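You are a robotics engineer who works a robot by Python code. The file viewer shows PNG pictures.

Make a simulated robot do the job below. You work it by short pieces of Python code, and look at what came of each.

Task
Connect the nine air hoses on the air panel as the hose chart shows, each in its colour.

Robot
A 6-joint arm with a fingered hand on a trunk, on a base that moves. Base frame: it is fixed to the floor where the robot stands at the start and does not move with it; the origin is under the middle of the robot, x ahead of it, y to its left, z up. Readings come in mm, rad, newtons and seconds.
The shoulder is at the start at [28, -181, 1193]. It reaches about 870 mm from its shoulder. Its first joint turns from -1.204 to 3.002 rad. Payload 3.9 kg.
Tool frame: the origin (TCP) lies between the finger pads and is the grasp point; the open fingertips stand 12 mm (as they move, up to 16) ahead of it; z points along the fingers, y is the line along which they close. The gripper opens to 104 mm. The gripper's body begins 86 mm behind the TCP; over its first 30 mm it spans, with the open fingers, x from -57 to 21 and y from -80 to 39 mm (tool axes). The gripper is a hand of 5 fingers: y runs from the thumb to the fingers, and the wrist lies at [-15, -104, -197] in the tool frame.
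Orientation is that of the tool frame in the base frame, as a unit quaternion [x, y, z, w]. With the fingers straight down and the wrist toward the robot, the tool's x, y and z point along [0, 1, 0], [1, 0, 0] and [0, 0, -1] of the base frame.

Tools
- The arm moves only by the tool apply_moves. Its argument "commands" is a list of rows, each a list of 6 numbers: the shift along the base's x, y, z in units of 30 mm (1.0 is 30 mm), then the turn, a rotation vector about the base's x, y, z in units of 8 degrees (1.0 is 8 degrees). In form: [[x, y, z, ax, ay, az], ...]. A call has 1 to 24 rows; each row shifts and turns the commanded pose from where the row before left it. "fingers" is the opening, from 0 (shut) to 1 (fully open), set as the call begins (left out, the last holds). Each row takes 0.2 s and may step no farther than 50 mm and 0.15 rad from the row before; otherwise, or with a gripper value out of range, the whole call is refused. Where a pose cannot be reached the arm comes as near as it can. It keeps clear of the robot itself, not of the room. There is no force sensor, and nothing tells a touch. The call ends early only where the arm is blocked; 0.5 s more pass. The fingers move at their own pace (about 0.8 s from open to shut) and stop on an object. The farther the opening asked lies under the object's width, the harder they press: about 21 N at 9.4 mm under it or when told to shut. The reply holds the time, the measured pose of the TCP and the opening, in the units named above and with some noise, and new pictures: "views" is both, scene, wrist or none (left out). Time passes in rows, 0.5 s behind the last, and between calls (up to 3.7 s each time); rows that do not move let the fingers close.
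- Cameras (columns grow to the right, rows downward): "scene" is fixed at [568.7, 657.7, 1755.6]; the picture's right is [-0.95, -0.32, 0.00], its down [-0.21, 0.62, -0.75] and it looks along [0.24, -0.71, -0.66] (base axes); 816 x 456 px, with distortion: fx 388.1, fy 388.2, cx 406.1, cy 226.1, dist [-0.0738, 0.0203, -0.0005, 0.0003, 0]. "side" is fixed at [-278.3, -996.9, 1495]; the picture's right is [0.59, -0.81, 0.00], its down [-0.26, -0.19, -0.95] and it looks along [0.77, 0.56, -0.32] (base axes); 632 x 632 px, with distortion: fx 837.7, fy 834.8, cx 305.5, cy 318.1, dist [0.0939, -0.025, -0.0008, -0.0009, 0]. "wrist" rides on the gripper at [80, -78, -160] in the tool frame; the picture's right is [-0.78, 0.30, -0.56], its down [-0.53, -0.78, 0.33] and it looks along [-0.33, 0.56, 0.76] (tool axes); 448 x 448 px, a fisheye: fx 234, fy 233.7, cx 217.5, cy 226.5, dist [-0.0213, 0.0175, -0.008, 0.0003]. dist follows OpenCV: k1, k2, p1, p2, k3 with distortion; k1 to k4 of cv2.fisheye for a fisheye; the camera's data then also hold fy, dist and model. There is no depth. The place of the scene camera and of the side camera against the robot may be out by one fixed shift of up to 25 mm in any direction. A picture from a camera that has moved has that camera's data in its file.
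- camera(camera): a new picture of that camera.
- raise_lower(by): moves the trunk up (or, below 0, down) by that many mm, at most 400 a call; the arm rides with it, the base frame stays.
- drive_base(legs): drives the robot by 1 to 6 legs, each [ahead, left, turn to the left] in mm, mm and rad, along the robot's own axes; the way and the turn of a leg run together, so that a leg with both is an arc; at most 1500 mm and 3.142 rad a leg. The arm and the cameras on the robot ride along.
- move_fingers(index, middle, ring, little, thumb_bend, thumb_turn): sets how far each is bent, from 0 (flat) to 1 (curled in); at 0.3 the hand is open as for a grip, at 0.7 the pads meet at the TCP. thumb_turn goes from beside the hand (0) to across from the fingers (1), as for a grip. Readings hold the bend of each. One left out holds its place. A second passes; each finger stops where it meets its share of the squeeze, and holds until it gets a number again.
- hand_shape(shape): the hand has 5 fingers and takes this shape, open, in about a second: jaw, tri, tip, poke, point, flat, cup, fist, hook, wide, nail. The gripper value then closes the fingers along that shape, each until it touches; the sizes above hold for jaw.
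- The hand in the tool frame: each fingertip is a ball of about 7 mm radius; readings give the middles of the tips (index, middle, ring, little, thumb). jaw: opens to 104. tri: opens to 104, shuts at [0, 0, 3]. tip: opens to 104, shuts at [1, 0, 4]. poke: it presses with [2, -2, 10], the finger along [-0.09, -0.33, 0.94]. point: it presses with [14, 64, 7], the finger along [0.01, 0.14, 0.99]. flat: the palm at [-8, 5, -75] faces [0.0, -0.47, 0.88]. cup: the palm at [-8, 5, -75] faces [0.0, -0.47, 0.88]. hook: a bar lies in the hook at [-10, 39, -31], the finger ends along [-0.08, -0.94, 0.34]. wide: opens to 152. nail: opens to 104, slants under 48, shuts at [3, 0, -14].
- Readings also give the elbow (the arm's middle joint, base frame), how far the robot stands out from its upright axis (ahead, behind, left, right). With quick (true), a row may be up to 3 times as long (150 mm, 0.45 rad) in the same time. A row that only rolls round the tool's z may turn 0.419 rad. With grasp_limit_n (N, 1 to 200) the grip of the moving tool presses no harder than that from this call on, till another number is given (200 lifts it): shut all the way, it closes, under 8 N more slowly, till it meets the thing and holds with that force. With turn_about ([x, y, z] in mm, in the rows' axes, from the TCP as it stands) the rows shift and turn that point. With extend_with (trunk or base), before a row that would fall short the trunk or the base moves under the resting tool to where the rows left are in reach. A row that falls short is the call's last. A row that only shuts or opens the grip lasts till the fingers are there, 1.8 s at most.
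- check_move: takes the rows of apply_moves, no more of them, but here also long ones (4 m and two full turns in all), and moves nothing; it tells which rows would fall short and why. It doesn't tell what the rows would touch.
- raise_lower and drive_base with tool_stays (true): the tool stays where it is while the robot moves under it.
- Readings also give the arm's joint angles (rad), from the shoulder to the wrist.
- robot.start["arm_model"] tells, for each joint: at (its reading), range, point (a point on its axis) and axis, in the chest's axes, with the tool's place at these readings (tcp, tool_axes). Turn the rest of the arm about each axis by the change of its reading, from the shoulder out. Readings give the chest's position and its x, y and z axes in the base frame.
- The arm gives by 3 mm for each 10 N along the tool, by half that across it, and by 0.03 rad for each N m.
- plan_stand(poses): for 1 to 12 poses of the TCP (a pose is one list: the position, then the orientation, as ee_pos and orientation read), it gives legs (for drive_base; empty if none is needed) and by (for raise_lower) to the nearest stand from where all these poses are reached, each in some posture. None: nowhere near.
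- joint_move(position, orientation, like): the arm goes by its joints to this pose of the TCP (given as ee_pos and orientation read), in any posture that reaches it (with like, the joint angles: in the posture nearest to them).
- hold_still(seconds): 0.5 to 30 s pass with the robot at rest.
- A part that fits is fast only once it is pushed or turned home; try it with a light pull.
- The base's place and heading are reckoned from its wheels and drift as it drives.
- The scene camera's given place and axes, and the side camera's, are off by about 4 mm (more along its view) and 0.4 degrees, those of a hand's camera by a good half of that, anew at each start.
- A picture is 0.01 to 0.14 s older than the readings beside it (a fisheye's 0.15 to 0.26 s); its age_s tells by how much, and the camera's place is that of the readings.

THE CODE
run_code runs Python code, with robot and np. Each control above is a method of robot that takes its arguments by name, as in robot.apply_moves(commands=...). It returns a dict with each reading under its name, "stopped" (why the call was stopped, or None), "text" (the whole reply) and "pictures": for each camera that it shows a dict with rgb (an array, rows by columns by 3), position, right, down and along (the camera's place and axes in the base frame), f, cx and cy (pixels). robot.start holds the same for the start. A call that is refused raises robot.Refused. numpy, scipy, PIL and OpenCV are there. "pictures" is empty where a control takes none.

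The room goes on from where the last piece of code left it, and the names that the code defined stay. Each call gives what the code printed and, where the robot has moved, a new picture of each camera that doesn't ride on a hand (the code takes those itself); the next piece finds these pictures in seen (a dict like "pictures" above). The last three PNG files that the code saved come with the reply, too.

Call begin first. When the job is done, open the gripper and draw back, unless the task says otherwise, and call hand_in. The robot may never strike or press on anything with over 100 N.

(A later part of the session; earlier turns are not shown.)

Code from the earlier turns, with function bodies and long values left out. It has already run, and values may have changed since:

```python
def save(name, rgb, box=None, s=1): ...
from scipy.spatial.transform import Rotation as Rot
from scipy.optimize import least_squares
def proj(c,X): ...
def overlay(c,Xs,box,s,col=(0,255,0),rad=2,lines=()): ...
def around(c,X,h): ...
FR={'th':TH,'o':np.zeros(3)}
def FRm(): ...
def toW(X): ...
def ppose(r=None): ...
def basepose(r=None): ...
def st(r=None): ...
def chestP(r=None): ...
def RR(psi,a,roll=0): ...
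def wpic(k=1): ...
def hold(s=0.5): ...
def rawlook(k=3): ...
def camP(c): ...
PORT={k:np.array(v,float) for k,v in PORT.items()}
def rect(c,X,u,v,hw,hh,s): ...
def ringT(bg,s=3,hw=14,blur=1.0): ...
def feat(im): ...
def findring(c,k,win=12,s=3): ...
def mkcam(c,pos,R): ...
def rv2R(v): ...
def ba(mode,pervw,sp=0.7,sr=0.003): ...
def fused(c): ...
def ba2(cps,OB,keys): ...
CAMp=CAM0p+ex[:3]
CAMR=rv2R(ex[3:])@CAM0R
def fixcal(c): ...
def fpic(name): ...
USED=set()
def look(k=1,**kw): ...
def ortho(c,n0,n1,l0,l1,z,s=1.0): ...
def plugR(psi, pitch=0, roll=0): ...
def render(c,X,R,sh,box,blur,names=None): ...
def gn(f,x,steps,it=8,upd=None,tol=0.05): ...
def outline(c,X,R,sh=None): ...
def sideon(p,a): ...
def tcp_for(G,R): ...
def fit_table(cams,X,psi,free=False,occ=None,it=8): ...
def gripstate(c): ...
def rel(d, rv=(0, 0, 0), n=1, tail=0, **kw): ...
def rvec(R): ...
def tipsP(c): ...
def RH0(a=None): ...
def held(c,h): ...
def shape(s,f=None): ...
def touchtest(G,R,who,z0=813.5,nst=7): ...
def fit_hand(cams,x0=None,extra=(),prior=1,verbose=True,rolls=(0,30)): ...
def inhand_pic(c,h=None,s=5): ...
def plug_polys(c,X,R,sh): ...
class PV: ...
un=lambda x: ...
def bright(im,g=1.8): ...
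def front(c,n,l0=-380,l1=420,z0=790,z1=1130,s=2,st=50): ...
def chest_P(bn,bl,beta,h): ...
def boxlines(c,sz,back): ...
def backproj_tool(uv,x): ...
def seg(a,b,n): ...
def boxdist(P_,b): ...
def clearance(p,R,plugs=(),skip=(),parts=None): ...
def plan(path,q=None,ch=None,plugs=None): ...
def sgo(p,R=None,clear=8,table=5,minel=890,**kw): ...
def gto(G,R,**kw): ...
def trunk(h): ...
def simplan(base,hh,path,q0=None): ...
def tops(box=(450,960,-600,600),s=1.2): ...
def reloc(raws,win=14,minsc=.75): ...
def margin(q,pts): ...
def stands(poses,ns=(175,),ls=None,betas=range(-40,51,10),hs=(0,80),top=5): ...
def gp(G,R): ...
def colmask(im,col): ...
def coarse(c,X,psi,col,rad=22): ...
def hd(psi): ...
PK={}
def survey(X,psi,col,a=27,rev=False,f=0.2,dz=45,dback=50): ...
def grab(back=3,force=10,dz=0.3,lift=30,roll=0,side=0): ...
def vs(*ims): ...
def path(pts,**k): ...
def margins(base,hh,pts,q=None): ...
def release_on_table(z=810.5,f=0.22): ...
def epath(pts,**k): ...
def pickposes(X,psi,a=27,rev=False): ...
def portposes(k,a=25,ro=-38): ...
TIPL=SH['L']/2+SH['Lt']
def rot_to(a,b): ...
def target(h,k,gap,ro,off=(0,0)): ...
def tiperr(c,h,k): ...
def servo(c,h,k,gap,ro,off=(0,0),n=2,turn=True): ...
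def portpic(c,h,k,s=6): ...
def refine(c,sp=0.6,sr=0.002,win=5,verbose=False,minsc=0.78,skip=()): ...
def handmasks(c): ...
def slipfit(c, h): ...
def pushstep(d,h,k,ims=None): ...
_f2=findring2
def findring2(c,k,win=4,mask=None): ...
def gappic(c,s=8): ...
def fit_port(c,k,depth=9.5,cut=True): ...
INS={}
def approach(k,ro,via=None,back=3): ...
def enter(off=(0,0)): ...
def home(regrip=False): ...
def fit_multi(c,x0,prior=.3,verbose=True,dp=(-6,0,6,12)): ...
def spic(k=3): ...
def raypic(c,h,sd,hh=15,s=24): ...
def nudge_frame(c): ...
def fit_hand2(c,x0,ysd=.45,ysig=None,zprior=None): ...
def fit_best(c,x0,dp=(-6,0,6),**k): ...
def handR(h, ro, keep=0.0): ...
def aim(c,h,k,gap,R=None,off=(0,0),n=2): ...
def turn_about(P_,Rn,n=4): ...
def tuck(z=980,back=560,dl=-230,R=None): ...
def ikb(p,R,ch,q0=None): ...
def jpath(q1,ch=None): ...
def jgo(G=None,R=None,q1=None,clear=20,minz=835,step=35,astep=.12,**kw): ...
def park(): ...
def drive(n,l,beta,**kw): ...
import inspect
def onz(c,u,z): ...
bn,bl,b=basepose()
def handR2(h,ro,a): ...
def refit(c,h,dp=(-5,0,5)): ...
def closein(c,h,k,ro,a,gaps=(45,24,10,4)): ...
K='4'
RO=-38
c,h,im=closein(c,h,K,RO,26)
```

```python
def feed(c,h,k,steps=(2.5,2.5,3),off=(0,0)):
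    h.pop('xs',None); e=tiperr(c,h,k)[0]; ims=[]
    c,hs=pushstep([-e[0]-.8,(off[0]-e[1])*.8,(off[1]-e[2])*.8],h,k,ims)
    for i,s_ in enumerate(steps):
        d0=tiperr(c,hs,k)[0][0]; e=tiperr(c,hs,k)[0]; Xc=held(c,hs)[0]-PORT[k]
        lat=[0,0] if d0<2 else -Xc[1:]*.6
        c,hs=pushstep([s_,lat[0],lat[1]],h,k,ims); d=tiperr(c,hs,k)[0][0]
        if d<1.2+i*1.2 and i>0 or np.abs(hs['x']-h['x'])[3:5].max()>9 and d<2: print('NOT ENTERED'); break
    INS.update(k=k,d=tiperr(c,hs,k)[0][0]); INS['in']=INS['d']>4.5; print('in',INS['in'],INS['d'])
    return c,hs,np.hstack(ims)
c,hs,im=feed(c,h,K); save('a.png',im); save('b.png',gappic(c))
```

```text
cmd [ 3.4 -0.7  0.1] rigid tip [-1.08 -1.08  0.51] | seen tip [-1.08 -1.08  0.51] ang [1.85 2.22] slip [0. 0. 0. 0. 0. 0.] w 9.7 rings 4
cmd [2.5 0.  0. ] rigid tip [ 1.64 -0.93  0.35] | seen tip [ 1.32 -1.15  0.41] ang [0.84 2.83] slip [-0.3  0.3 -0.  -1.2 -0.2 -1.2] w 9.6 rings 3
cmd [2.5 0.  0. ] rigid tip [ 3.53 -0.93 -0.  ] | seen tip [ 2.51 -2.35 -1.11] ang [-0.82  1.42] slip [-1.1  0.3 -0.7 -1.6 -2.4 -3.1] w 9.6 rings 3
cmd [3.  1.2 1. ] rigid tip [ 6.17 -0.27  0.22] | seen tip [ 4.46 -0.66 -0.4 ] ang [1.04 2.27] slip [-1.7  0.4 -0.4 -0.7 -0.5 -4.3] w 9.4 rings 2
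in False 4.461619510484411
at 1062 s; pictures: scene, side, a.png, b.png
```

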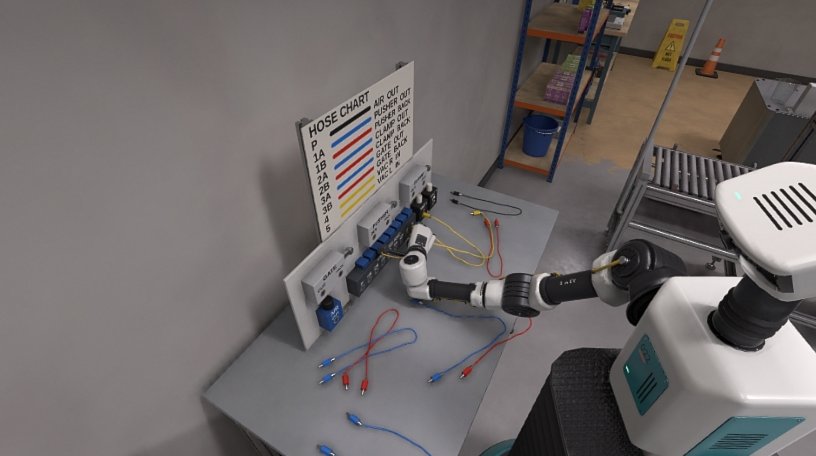

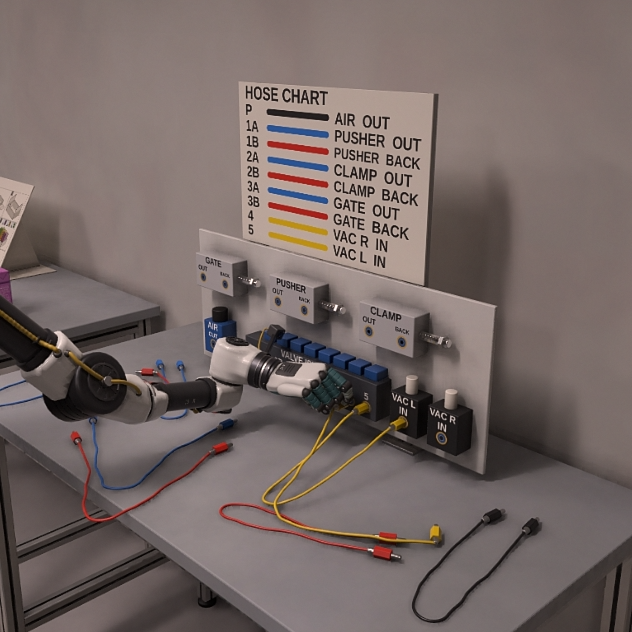

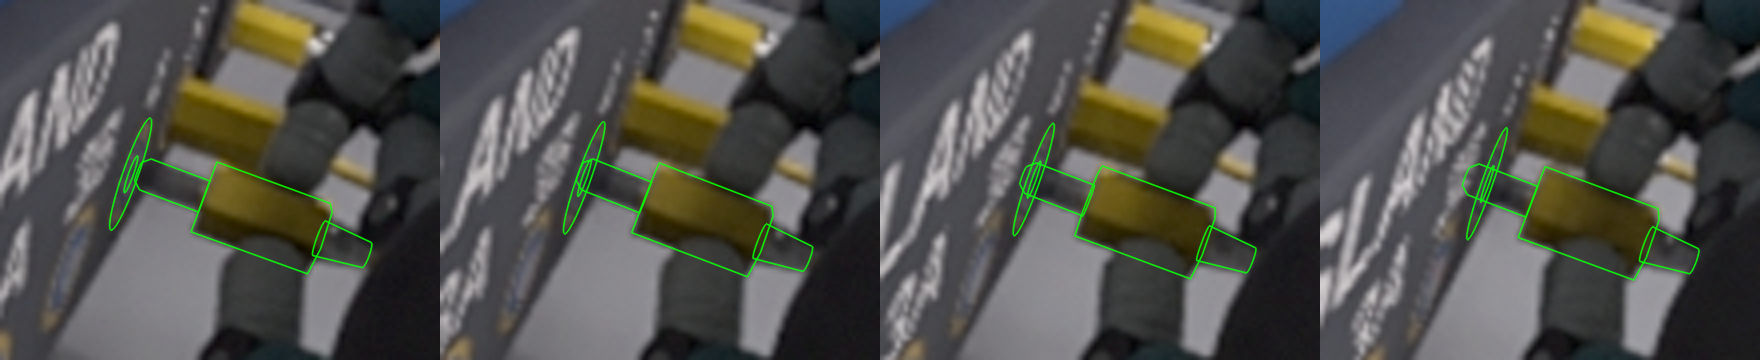

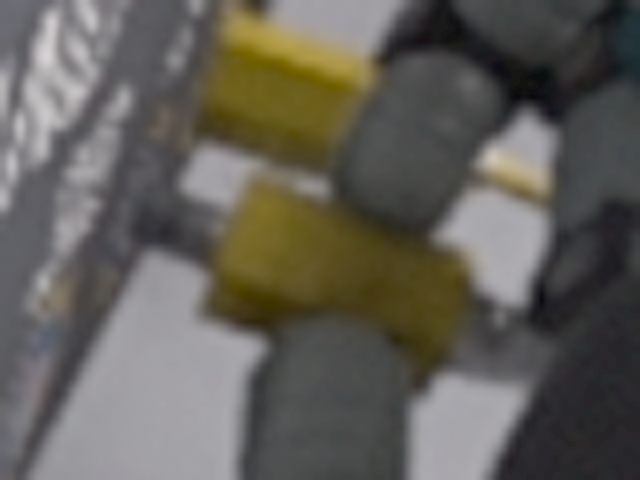

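```python
ims=[]
c,hs=pushstep([2.5,0.3,0.3],h,K,ims)
c,hs=pushstep([2,0,0],h,K,ims)
save('a.png',np.hstack(ims+[gappic(c,6)])); print(fit_port(c,K,7)[:2],clearance(*ppose(),USED)[:3])
```

```text
cmd [2.5 0.3 0.3] rigid tip [8.35 0.06 0.5 ] | seen tip [ 6.92 -0.16 -0.22] ang [1.49 1.82] slip [-1.5  0.3 -0.4 -0.1 -0.6 -4.3] w 9.4 rings 2
cmd [2 0 0] rigid tip [ 8.98 -0.55 -0.45] | seen tip [ 7.07 -1.65 -1.12] ang [-1.25  0.77] slip [-1.9  0.3  0.2 -1.6 -3.  -4.6] w 9.4 rings 2
(array([ 7.21, -0.05, -0.23,  1.23,  2.17, 67.63]), np.float64(4.5705260913841546)) [(10.8, 'index', 'plug5'), (12.2, 'thumb', 'valve'), (13.6, 'index', 'valve')]
at 1064 s; pictures: scene, side, a.png
```

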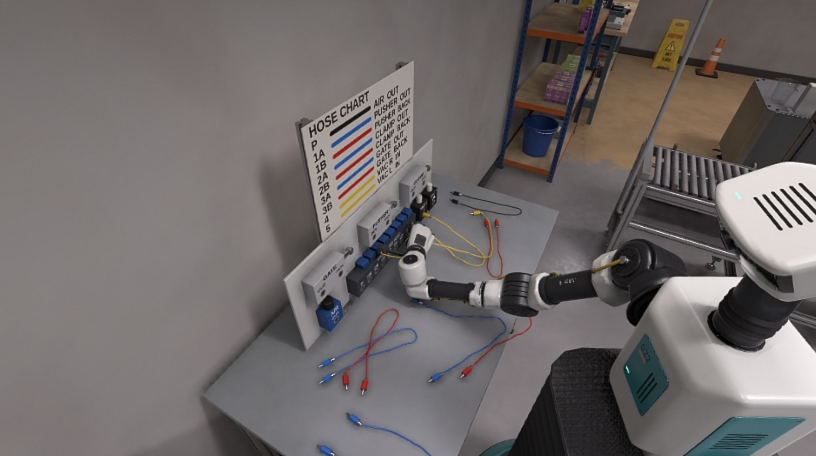

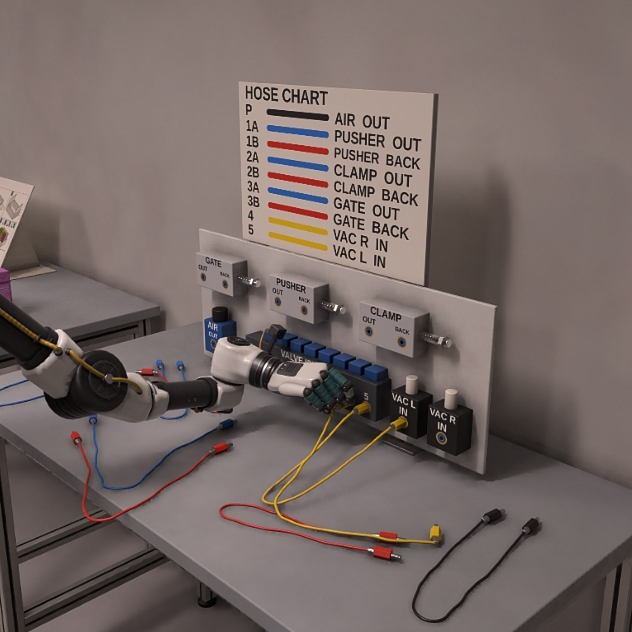

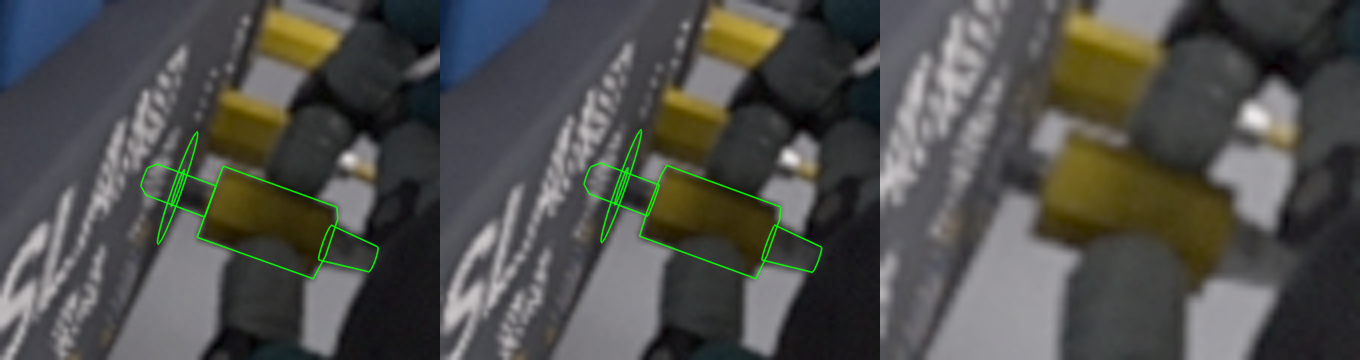

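```python
INS.update(k=K,d=7.2); INS['in']=True
save('a.png',home(regrip=True)); st(); save('t.png',tops((450,960,-560,100),1.2))
```

```text
depth 7.6 grip [-4.2  2.   1.6] lag 2.6 w 8.8
 depth 8.6 grip [-3.3  1.9  1.9] lag 4.1 w 8.8
 depth 9.5 grip [-3.4  0.6  2.4] lag 5.3 w 8.6
 depth 13.7 grip [-3.9 -0.5  1.6] lag 4.1 w 8.6
 after light pull 14.0
4 FINAL [14.05 -0.15  0.22  0.76  1.68] 3.5 rings 6
tcp [821.31 -83.62 922.8 ] w 22.6 q [ 0.27  0.49  1.31 -0.9  -1.55  1.93] elbow [425.26  32.3  959.7 ] trunk -339.0
at 1084 s; pictures: scene, side, a.png, t.png
```

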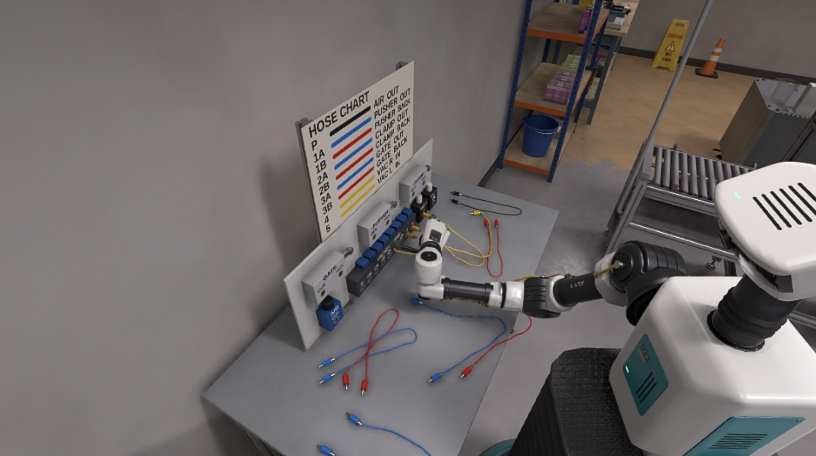

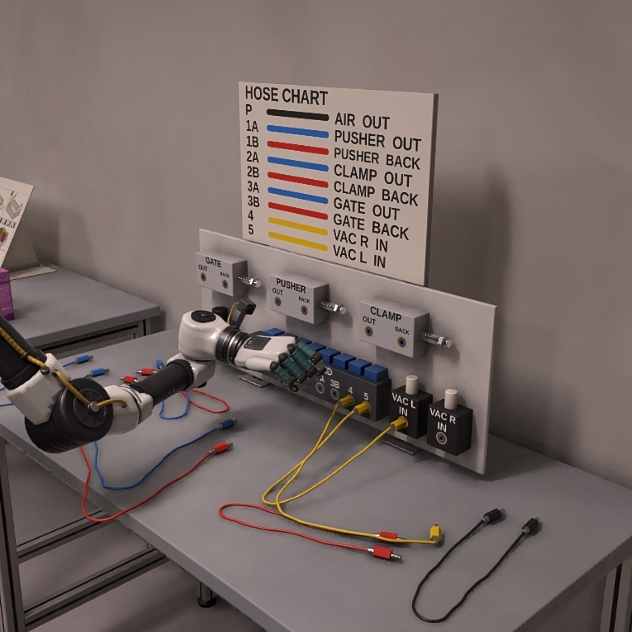

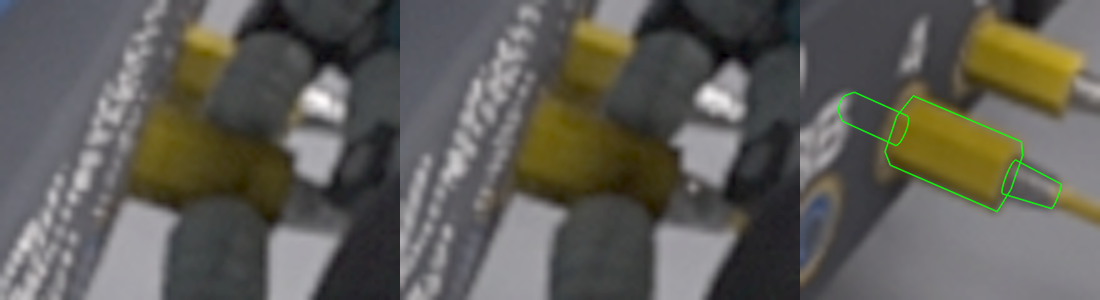

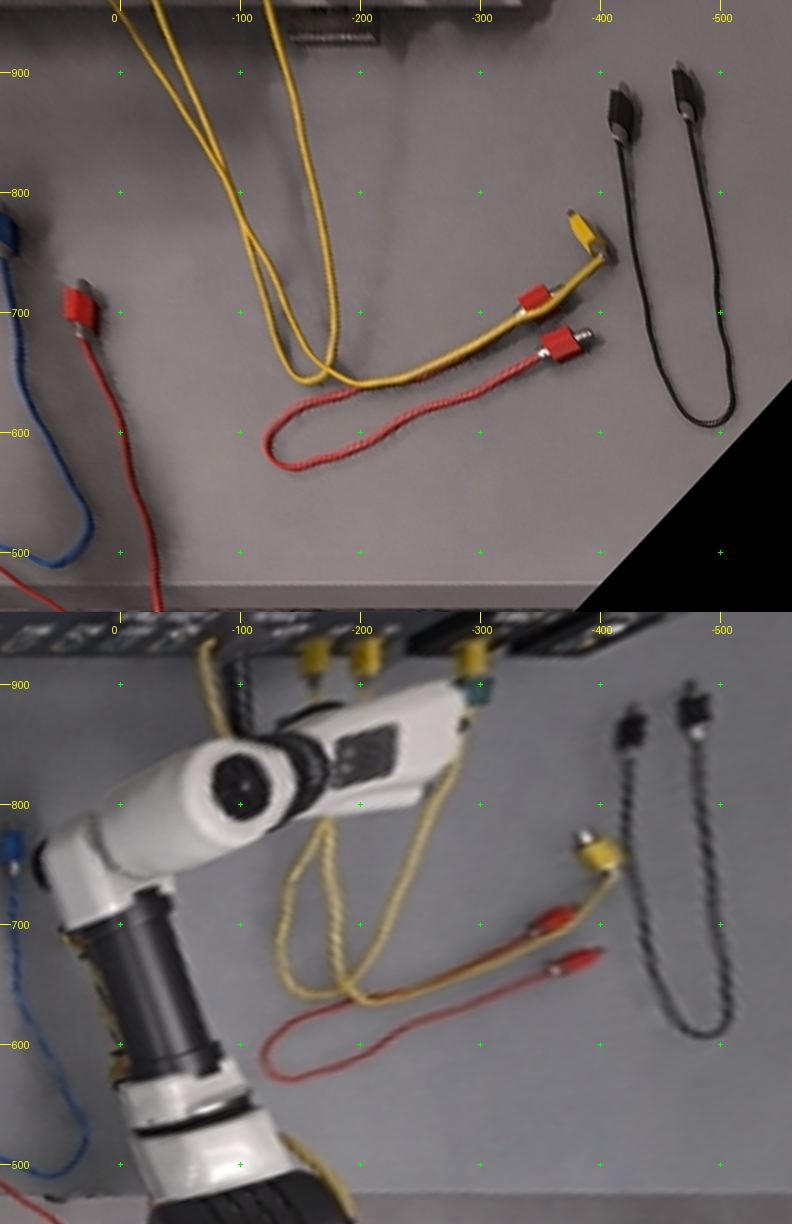

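```python
for a in (24,28):
  for ro in (-40,-35,-30,0,10,20,25,30):
    R=RR(0,a,ro); print(a,ro,clearance(*gp(PORT['VR']-[15,0,0],R),USED)[:2])
X=[760,-395]
for ro in (20,-36):
  print(ro)
  for s_ in stands(pickposes(X,45,24)+portposes('VR',26,ro),ns=(173,),hs=(25,78),top=3): print(s_)
```

```text
24 -40 [(2.0, 'thumb', 'ferVL'), (3.1, 'cam', 'sol')]
24 -35 [(5.7, 'thumb', 'ferVL'), (6.0, 'thumb', 'vr')]
24 -30 [(-1.2, 'cam', 'cylc'), (6.0, 'thumb', 'vr')]
24 0 [(-11.2, 'cam', 'cylc'), (6.0, 'thumb', 'vr')]
24 10 [(-3.8, 'cam', 'cylc'), (6.0, 'thumb', 'vr')]
24 20 [(6.0, 'thumb', 'vr'), (7.1, 'index', 'vr')]
24 25 [(6.0, 'thumb', 'vr'), (7.1, 'index', 'vr')]
24 30 [(6.0, 'thumb', 'vr'), (7.1, 'index', 'vr')]
28 -40 [(2.7, 'thumb', 'ferVL'), (6.1, 'thumb', 'vr')]
28 -35 [(5.7, 'thumb', 'ferVL'), (6.1, 'thumb', 'vr')]
28 -30 [(1.2, 'cam', 'cylc'), (6.1, 'thumb', 'vr')]
28 0 [(-0.0, 'cam', 'cylc'), (6.1, 'thumb', 'vr')]
28 10 [(6.1, 'thumb', 'vr'), (7.1, 'cam', 'cylc')]
28 20 [(6.1, 'thumb', 'vr'), (7.1, 'index', 'vr')]
28 25 [(6.1, 'thumb', 'vr'), (7.1, 'index', 'vr')]
28 30 [(6.1, 'thumb', 'vr'), (7.1, 'index', 'vr')]
20
(np.float64(1.03), 173, -50, 10, 78, [0.8, 0.1, 0.8, -0.3, -1.3, 1.9])
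(np.float64(0.98), 173, -450, 50, 78, [0.7, 0.2, 0.9, -0.3, -1.6, 2.5])
(np.float64(0.97), 173, 50, 0, 25, [1.0, 0.1, 0.6, -0.3, -1.2, 1.8])
-36
(np.float64(0.17), 173, -156, 20, 25, [0.9, -0.0, 0.3, -1.4, -1.5, 2.3])
(np.float64(-0.05), 173, -56, 10, 25, [1.0, -0.0, 0.2, -1.4, -1.3, 2.3])
at 1084 s; pictures: none, as the robot has not moved
```

```python
pts=[([725,-430,855],RR(45,24)),([760,-395,807],RR(45,24)),([780,-320,885],RR(10,26,10)),(PORT['VR']-[15,0,0],RR(0,26,20))]
for b in [(173,-50,10),(173,0,10),(173,-50,15),(173,-100,20),(173,30,5),(173,-150,25)]:
    for hh in (40,78): print(b,hh,margins(b,hh,pts))
```

```text
(173, -50, 10) 40 ['1.7[-0.0, 0.7, 1.8, 0.3, -1.0, 1.4]', '1.8[0.1, 0.5, 1.6, 0.1, -1.0, 1.2]', '1.2[0.4, 0.2, 1.6, -0.3, -1.6, 1.7]', '1.1[0.8, 0.1, 1.0, -0.3, -1.4, 1.9]']
(173, -50, 10) 78 ['2.1[-0.0, 0.6, 1.7, 0.2, -1.0, 1.3]', '2.1[0.2, 0.4, 1.4, 0.1, -0.9, 1.2]', '1.2[0.4, 0.1, 1.5, -0.3, -1.4, 1.7]', '1.0[0.8, 0.1, 0.8, -0.3, -1.3, 1.9]']
(173, 0, 10) 40 ['1.1[-0.1, 0.9, 1.7, 0.4, -0.9, 1.4]', '2.2[0.1, 0.6, 1.5, 0.2, -0.9, 1.2]', '1.8[0.4, 0.3, 1.6, -0.2, -1.5, 1.7]', '1.4[0.8, 0.2, 1.0, -0.2, -1.4, 1.9]']
(173, 0, 10) 78 ['1.6[-0.0, 0.8, 1.6, 0.3, -0.9, 1.3]', '1.9[0.1, 0.5, 1.4, 0.2, -0.8, 1.1]', '1.7[0.4, 0.3, 1.5, -0.2, -1.4, 1.7]', '1.4[0.8, 0.2, 0.8, -0.2, -1.2, 1.9]']
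(173, -50, 15) 40 ['0.7[-0.3, 1.0, 1.8, 0.3, -0.9, 1.7]', '2.1[0.0, 0.6, 1.6, 0.1, -1.0, 1.4]', '1.7[0.3, 0.3, 1.7, -0.2, -1.6, 1.8]', '1.5[0.7, 0.2, 1.1, -0.2, -1.5, 1.9]']
(173, -50, 15) 78 ['1.4[-0.2, 0.8, 1.7, 0.2, -0.9, 1.5]', '2.0[0.0, 0.5, 1.5, 0.1, -0.9, 1.3]', '1.7[0.3, 0.3, 1.6, -0.3, -1.5, 1.8]', '1.4[0.7, 0.2, 1.0, -0.2, -1.3, 2.0]']
(173, -100, 20) 40 ['0.4[-0.4, 1.0, 1.9, 0.2, -1.0, 1.9]', '2.1[-0.1, 0.6, 1.7, 0.1, -1.0, 1.5]', '1.4[0.3, 0.3, 1.7, -0.3, -1.7, 1.8]', '1.5[0.7, 0.2, 1.2, -0.2, -1.5, 2.0]']
(173, -100, 20) 78 ['1.3[-0.3, 0.8, 1.8, 0.1, -0.9, 1.7]', '2.2[-0.1, 0.5, 1.6, -0.0, -0.9, 1.5]', '1.6[0.3, 0.2, 1.6, -0.3, -1.6, 1.9]', '1.5[0.6, 0.2, 1.1, -0.2, -1.4, 2.0]']
(173, 30, 5) 40 ['1.6[0.1, 0.7, 1.6, 0.4, -1.0, 1.1]', '2.2[0.3, 0.5, 1.4, 0.3, -0.9, 1.0]', '1.6[0.5, 0.2, 1.5, -0.2, -1.5, 1.6]', '1.2[0.9, 0.2, 0.8, -0.2, -1.3, 1.8]']
(173, 30, 5) 78 ['2.0[0.1, 0.7, 1.5, 0.4, -0.9, 1.1]', '1.8[0.3, 0.5, 1.2, 0.2, -0.8, 1.0]', '1.5[0.5, 0.2, 1.4, -0.2, -1.4, 1.6]', '1.0[0.9, 0.1, 0.6, -0.3, -1.1, 1.8]']
(173, -150, 25) 40 ['0.3[-0.5, 1.1, 2.0, 0.1, -1.0, 2.1]', '2.2[-0.2, 0.6, 1.8, -0.0, -1.1, 1.7]', '1.3[0.3, 0.2, 1.8, -0.3, -1.7, 1.9]', '1.6[0.6, 0.2, 1.3, -0.2, -1.6, 2.1]']
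(173, -150, 25) 78 ['1.4[-0.4, 0.8, 1.9, 0.0, -1.0, 1.9]', '2.4[-0.1, 0.5, 1.7, -0.1, -1.0, 1.6]', '1.5[0.2, 0.2, 1.7, -0.3, -1.6, 1.9]', '1.5[0.6, 0.2, 1.1, -0.2, -1.5, 2.1]']
at 1084 s; pictures: none, as the robot has not moved
```

```python
def travel(n,l,beta,hh=None):
    # tuck the hand to a high pose ahead of the shoulder, then drive
    bn,bl,b=basepose(); p,R=ppose()
    if p[2]<925 or p[0]>790: sgo([min(p[0]-25,780),p[1],max(p[2],945)],R,table=-5,clear=0)
    o=Rot.from_euler('z',b,degrees=True).apply([470,-330,0]); G=np.array([min(bn+o[0],740),bl+o[1],975])
    jgo(G,RR(b+35,18))
    if hh is not None: trunk(hh)
    if beta<b: drive(min(bn,n),bl,beta)
    drive(n,l,beta); st()
travel(173,-30,12,70)
jgo([720,-330,940],RR(55,18)); reloc([rawlook(1)]); print(basepose())
TILT=24.
im=survey([760,-395],45,'yellow',a=24); save('a.png',im); st()
```

```text
base [171.1 282.4  12.2]
base [176.7 -30.1  12. ]
tcp [ 701.49 -260.85  958.7 ] w 22.6 q [ 0.2   0.23  2.1  -0.14 -1.67  1.03] elbow [ 329.43 -260.83  952.4 ] trunk -367.0
too few rings [[('CB', array([61.46, 64.59])), ('VR', array([141.12, 158.39]))]]
(np.float64(176.73813794426852), np.float64(-30.14613184402406), np.float64(11.951405885590189))
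plug [ 757.98 -394.14  806.9 ] 36.8 score 0.97 rms [7.2] | free [ 758.16 -394.16  806.6 ] 37.2 [ 1.18 -1.11] rings 1
tcp [ 729.41 -425.72  840.5 ] w 21.7 q [-0.09  0.76  1.68  0.27 -0.93  1.38] elbow [ 273.99 -425.7  1020.3 ] trunk -367.0
at 1100 s; pictures: scene, side, a.png
```

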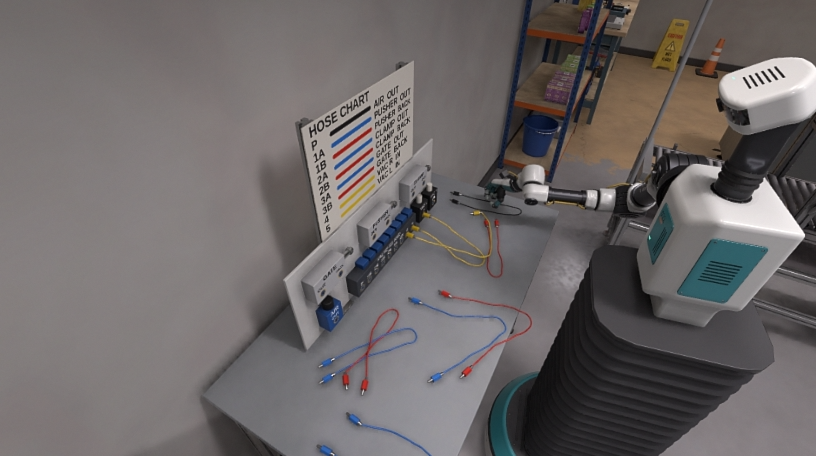

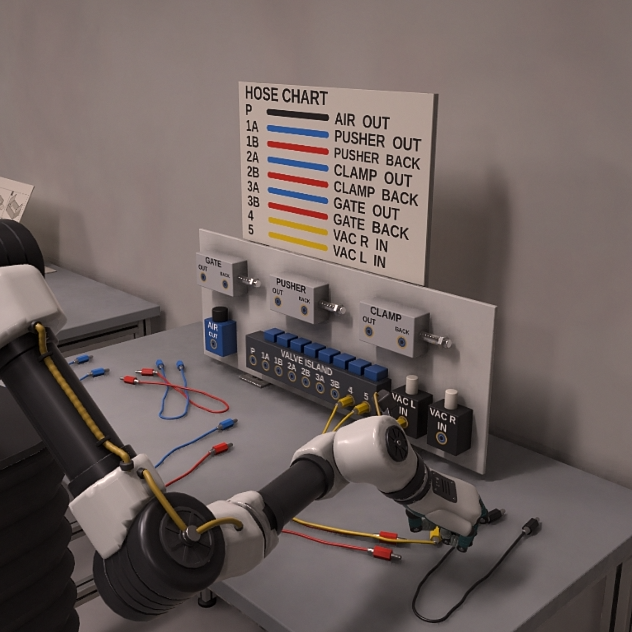

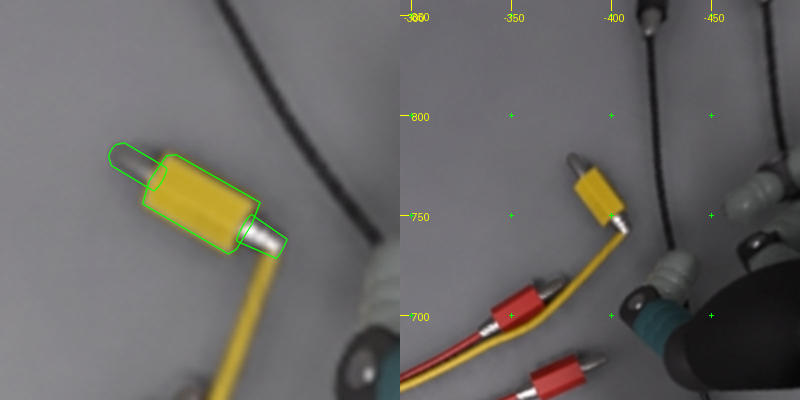

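```python
im=grab(back=3,force=10); save('a.png',im); st()
c=PK['c2']; h=refit(c,dict(x=[3,0,-1,0,0,0]))
K='VR'; RO=20
path([([765,-350,880],RR(20,26,8)),([795,-296,880],RR(0,26,20))])
c=look(2); h=refit(c,h); print(tiperr(c,h,K),[o[0] for o in c['ob']],c['width'])
save('w.png',bright(c['rgb'],1.3),s=2); save('b.png',bright(inhand_pic(c,h),1.3))
```

```text
tips before [[ -2.52 -17.35   1.06]
 [ -2.05  17.56   1.5 ]] after [ 1.62 -7.54  2.87 -0.39 17.96  1.39] w 10.8
width 9.5
tcp [ 759.82 -389.01  822.3 ] w 9.5 q [ 0.09  0.5   1.56  0.   -1.03  1.4 ] elbow [ 310.86 -351.17  975.8 ] trunk -367.0
fit [  1.3   0.1  -2.7   5.5   3.9 -11.5] [5.32, 5.34, 5.34] tip spread [0.  0.7 0.1]
fit [  1.2   0.   -2.6   2.5  -1.2 -12.4] [3.55, 3.56, 3.64] tip spread [0.  0.2 1.3]
(array([-72.04,  -1.11,   3.04]), array([1.81, 1.78])) [] 9.5
at 1113 s; pictures: scene, side, a.png, w.png, b.png
```

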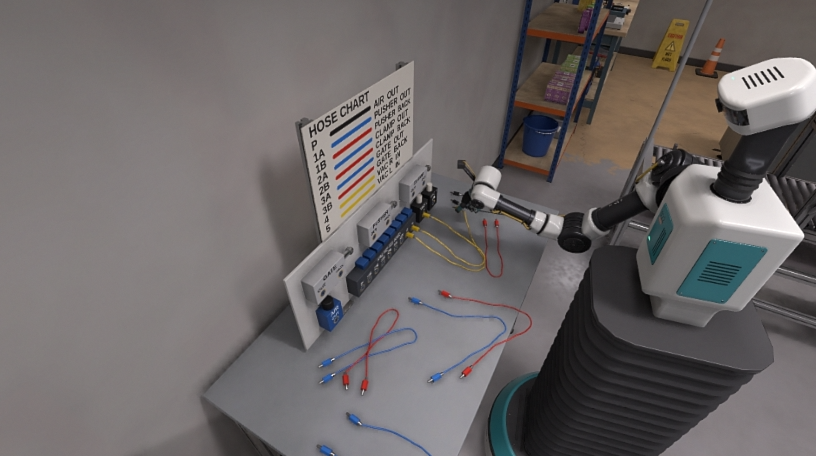

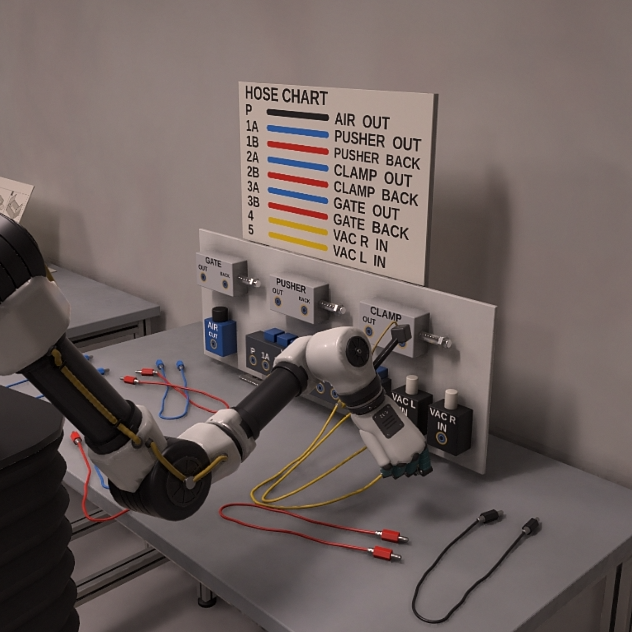

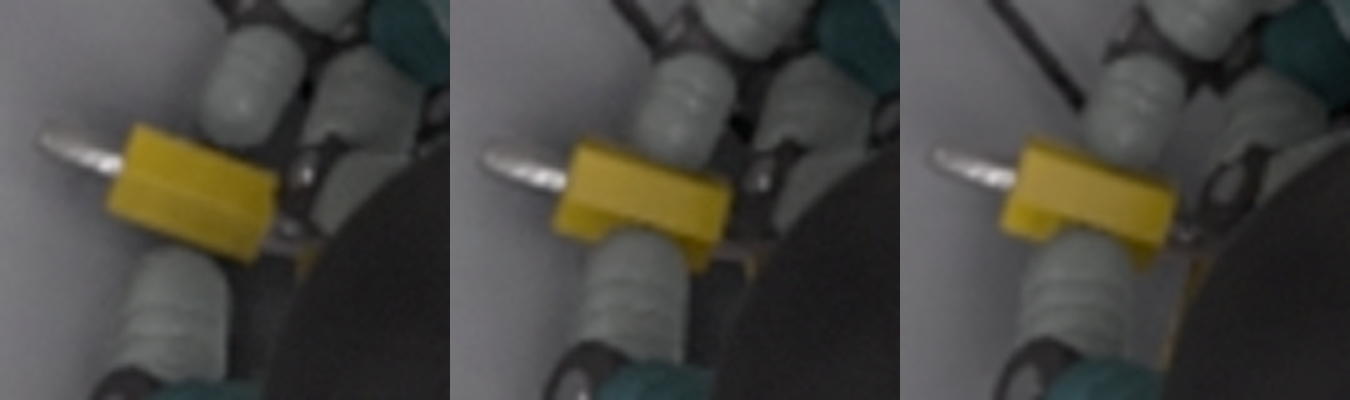

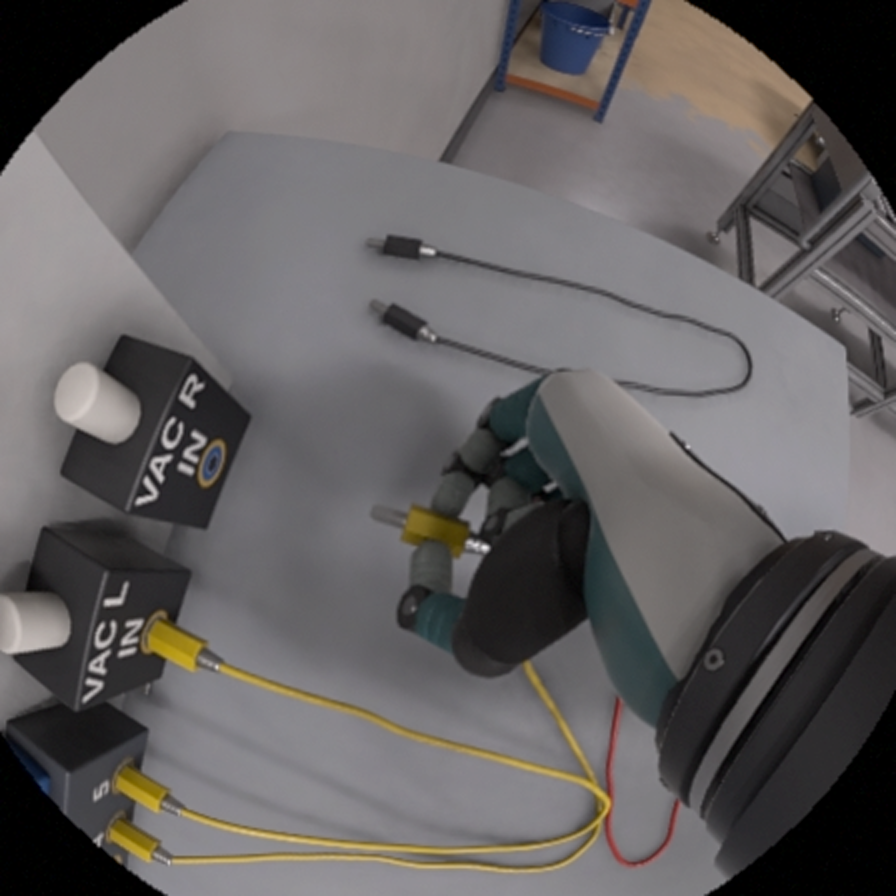

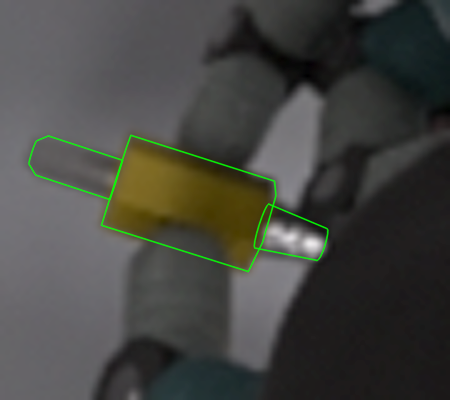

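```python
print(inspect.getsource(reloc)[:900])
def reloc1(ks,win=14):
    raw=rawlook(2); c=camP(raw); p,R=fused(c); c0=mkcam(c,p+R@CAMp,CAMR@R.T); ob=[]
    for k in ks:
        d=PORT[k]-c0['position']; graz=d[0]/np.linalg.norm(d)<.4
        f=_f2(c0,k,win) if graz else findring(c0,k,win)
        print(k,graz,f,proj(c0,PORT[k])[0])
        if f and f[1]>.7: ob.append((k,f[0]))
    if not ob: return
    s=least_squares(lambda x:np.concatenate([proj(c0,PORT[k]-[x[0],x[1],0])[0]-u for k,u in ob]),[0,0]); print('shift',s.x,s.fun)
    FR['o']=FR['o']-FRm()@np.r_[s.x,0]
reloc1(['VR'])
c=look(2); print(tiperr(c,h,K),[(o[0],o[2]) for o in c['ob']],c['tp']-c['rp'])
an=np.linspace(0,6.3,30); ring=lambda k,r_:PORT[k]+r_*np.c_[an*0,np.cos(an),np.sin(an)]
save('a.png',bright(overlay(c,[],(40,190,160,448),4,lines=[ring(k,11.6) for k in ('VR','VL','5','4')]),1.3))
```

```text
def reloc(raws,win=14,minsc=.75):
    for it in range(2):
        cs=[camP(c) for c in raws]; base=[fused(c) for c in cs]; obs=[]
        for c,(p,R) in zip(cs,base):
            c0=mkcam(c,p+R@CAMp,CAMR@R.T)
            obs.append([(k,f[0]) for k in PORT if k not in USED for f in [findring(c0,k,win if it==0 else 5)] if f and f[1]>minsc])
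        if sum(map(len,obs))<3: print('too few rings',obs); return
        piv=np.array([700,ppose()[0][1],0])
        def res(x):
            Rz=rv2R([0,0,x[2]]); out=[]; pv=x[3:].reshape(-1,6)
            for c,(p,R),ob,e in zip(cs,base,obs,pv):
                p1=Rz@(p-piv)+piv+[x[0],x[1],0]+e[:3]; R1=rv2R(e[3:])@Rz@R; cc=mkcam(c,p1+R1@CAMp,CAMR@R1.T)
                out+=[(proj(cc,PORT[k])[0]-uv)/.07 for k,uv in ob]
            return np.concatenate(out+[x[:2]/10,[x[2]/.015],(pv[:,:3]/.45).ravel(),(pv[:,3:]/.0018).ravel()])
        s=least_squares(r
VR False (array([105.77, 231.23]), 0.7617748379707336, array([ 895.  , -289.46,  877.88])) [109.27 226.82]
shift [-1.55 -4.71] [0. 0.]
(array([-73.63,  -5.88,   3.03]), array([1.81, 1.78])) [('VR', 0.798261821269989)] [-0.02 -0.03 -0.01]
at 1115 s; pictures: scene, side, a.png
```

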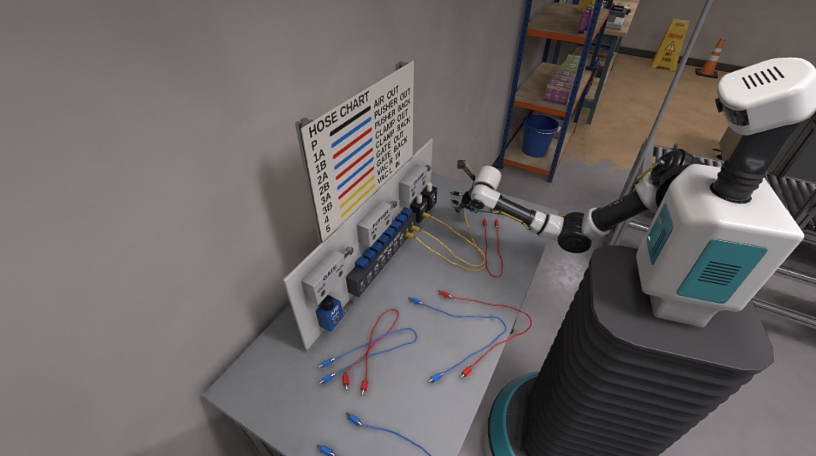

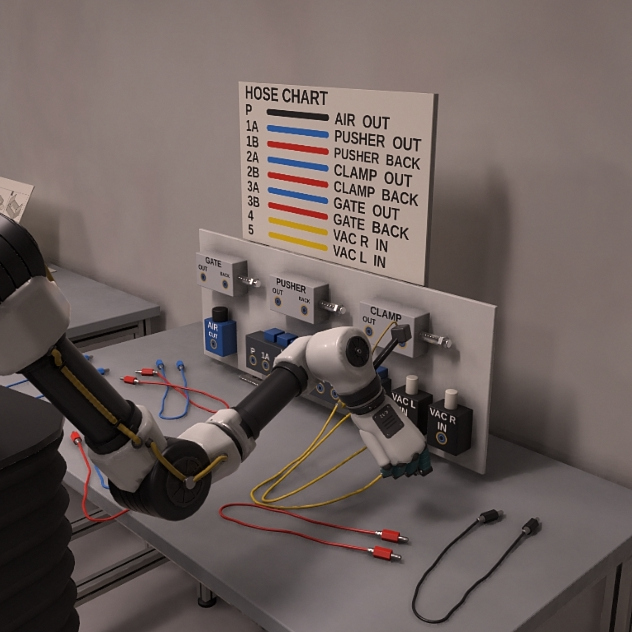

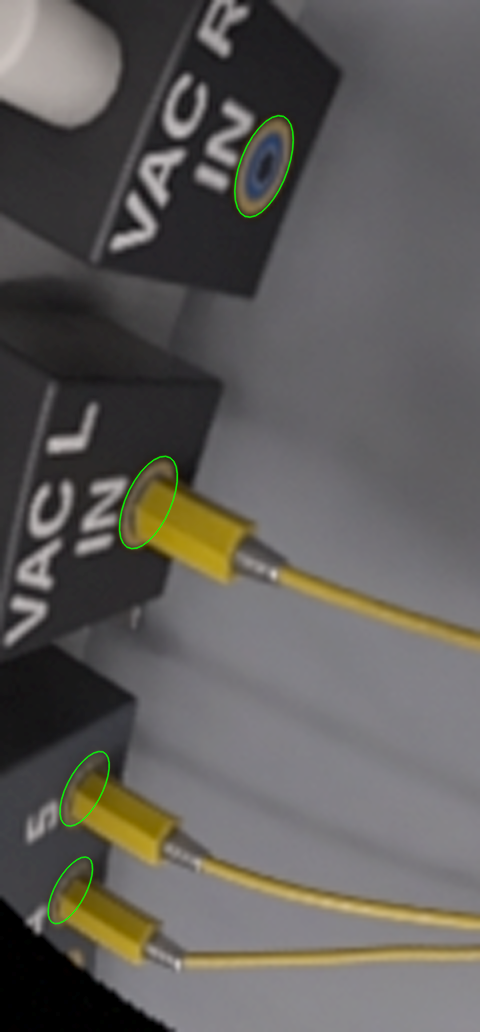

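```python
c,h,im=closein(c,h,K,RO,25); save('a.png',im); save('b.png',raypic(c,h,spic(2),13,20)); st(); print(c['tp']-c['rp'])
```

```text
clear at home [(4.3, 'thumb', 'vr'), (6.5, 'index', 'vr')] plug axis [ 1.  0. -0.]
fit [  1.1  -0.   -2.7   2.2  -1.3 -12.4] [3.24, 3.24, 3.27] tip spread [0.  0.3 0.1]
45 err [-45.23   0.53  -0.51] [-0.25 -0.24] rings 1 w 9.5
fit [  1.2  -0.   -2.5   2.7  -0.4 -12.6] [2.82, 2.83, 2.95] tip spread [0.  0.2 1.5]
24 err [-24.38  -0.81  -0.81] [-0.07  0.51] rings 0 w 9.5
fit [  0.8  -0.   -2.3   2.5  -0.6 -12.6] [3.31, 3.31, 3.33] tip spread [0.  0.  0.1]
10 err [-9.12  1.84  0.4 ] [-0.17  0.38] rings 0 w 9.4
fit [  1.1  -0.   -0.4   0.6   0.6 -13.1] [2.75] tip spread [0.]
4 err [-6.12  0.57  2.02] [-2.38  0.78] rings 0 w 9.2
tcp [ 864.34 -290.11  862.5 ] w 9.2 q [ 0.72  0.17  1.   -0.24 -1.42  1.94] elbow [ 465.66 -219.21 1030.7 ] trunk -367.0
[0. 0. 0.]
at 1125 s; pictures: scene, side, a.png, b.png
```

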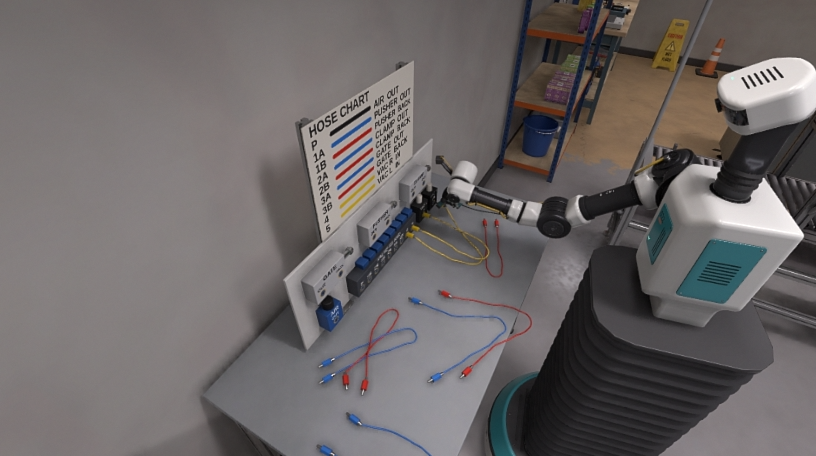

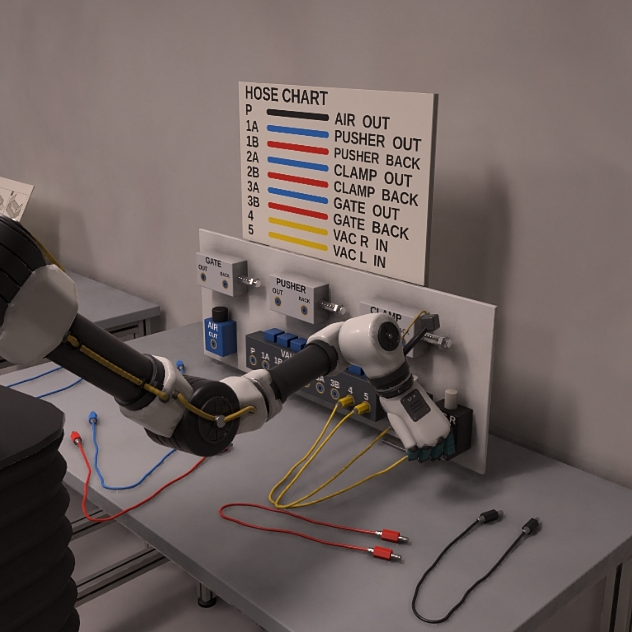

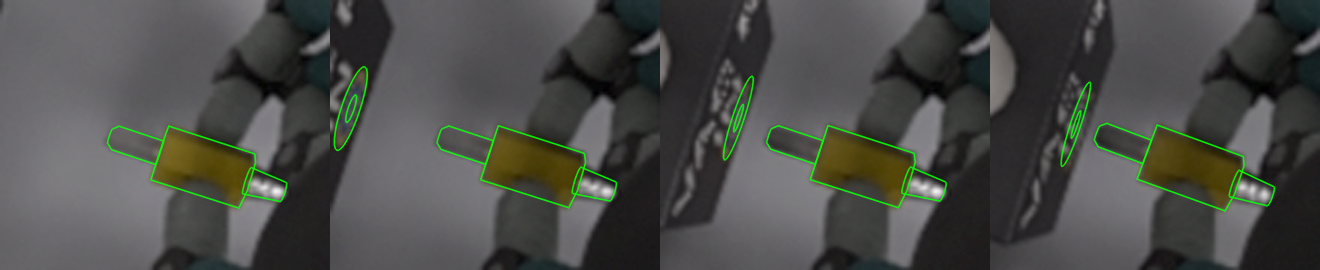

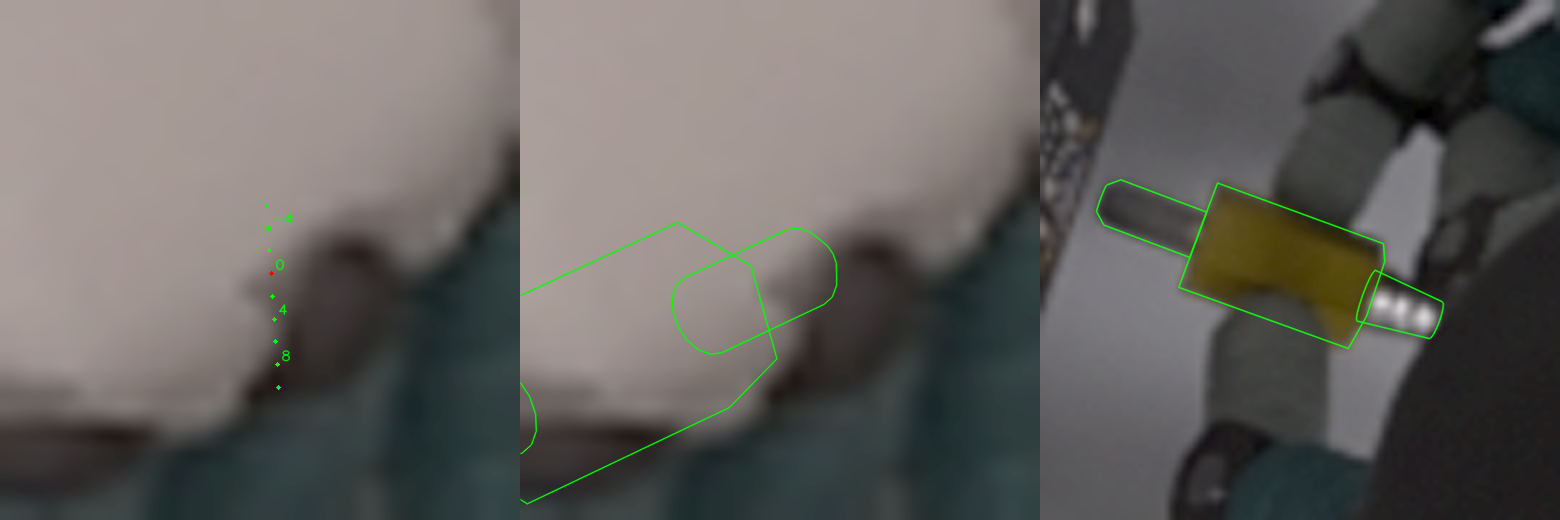

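```python
c=look(3); h2=refit(c,h); print(tiperr(c,h2,K),c['width'],c['tips'][[0,4]],clearance(*ppose(),USED)[:4])
print(_f2(c,K,4),proj(c,PORT[K]))
a=bright(overlay(c,[],(160,225,220,275),12),2.2); b=bright(overlay(c,[],(160,225,220,275),12,lines=outline(c,*held(c,h2))+[ring(K,11.6),ring(K,3.8)]),2.2)
save('a.png',np.hstack([a,b]))
sd=spic(2); sc=fpic('scene'); P_=c['position']
save('b.png',np.hstack([bright(overlay(sd,[],around(sd,P_,50),6),1.2),bright(overlay(sc,[],around(sc,P_,25),12),1.2)]))
```

```text
fit [  1.1  -0.   -0.4   0.7   0.7 -12.9] [2.88, 2.88, 3.01] tip spread [0.  0.1 1.5]
(array([-6.08,  0.7 ,  2.05]), array([-2.36,  0.96])) 9.2 [[  3.6   8.9 -14.1]
 [  3.9 -14.8 -13.8]] [(25.0, 'thumb', 'vr'), (27.1, 'index', 'vr'), (28.6, 'cam', 'rodc'), (30.8, 'thumb', 'vl')]
(array([178.96, 252.66]), 0.33045312762260437, array([0.69, 1.83])) [[178.27 250.84]]
at 1127 s; pictures: scene, side, a.png, b.png
```

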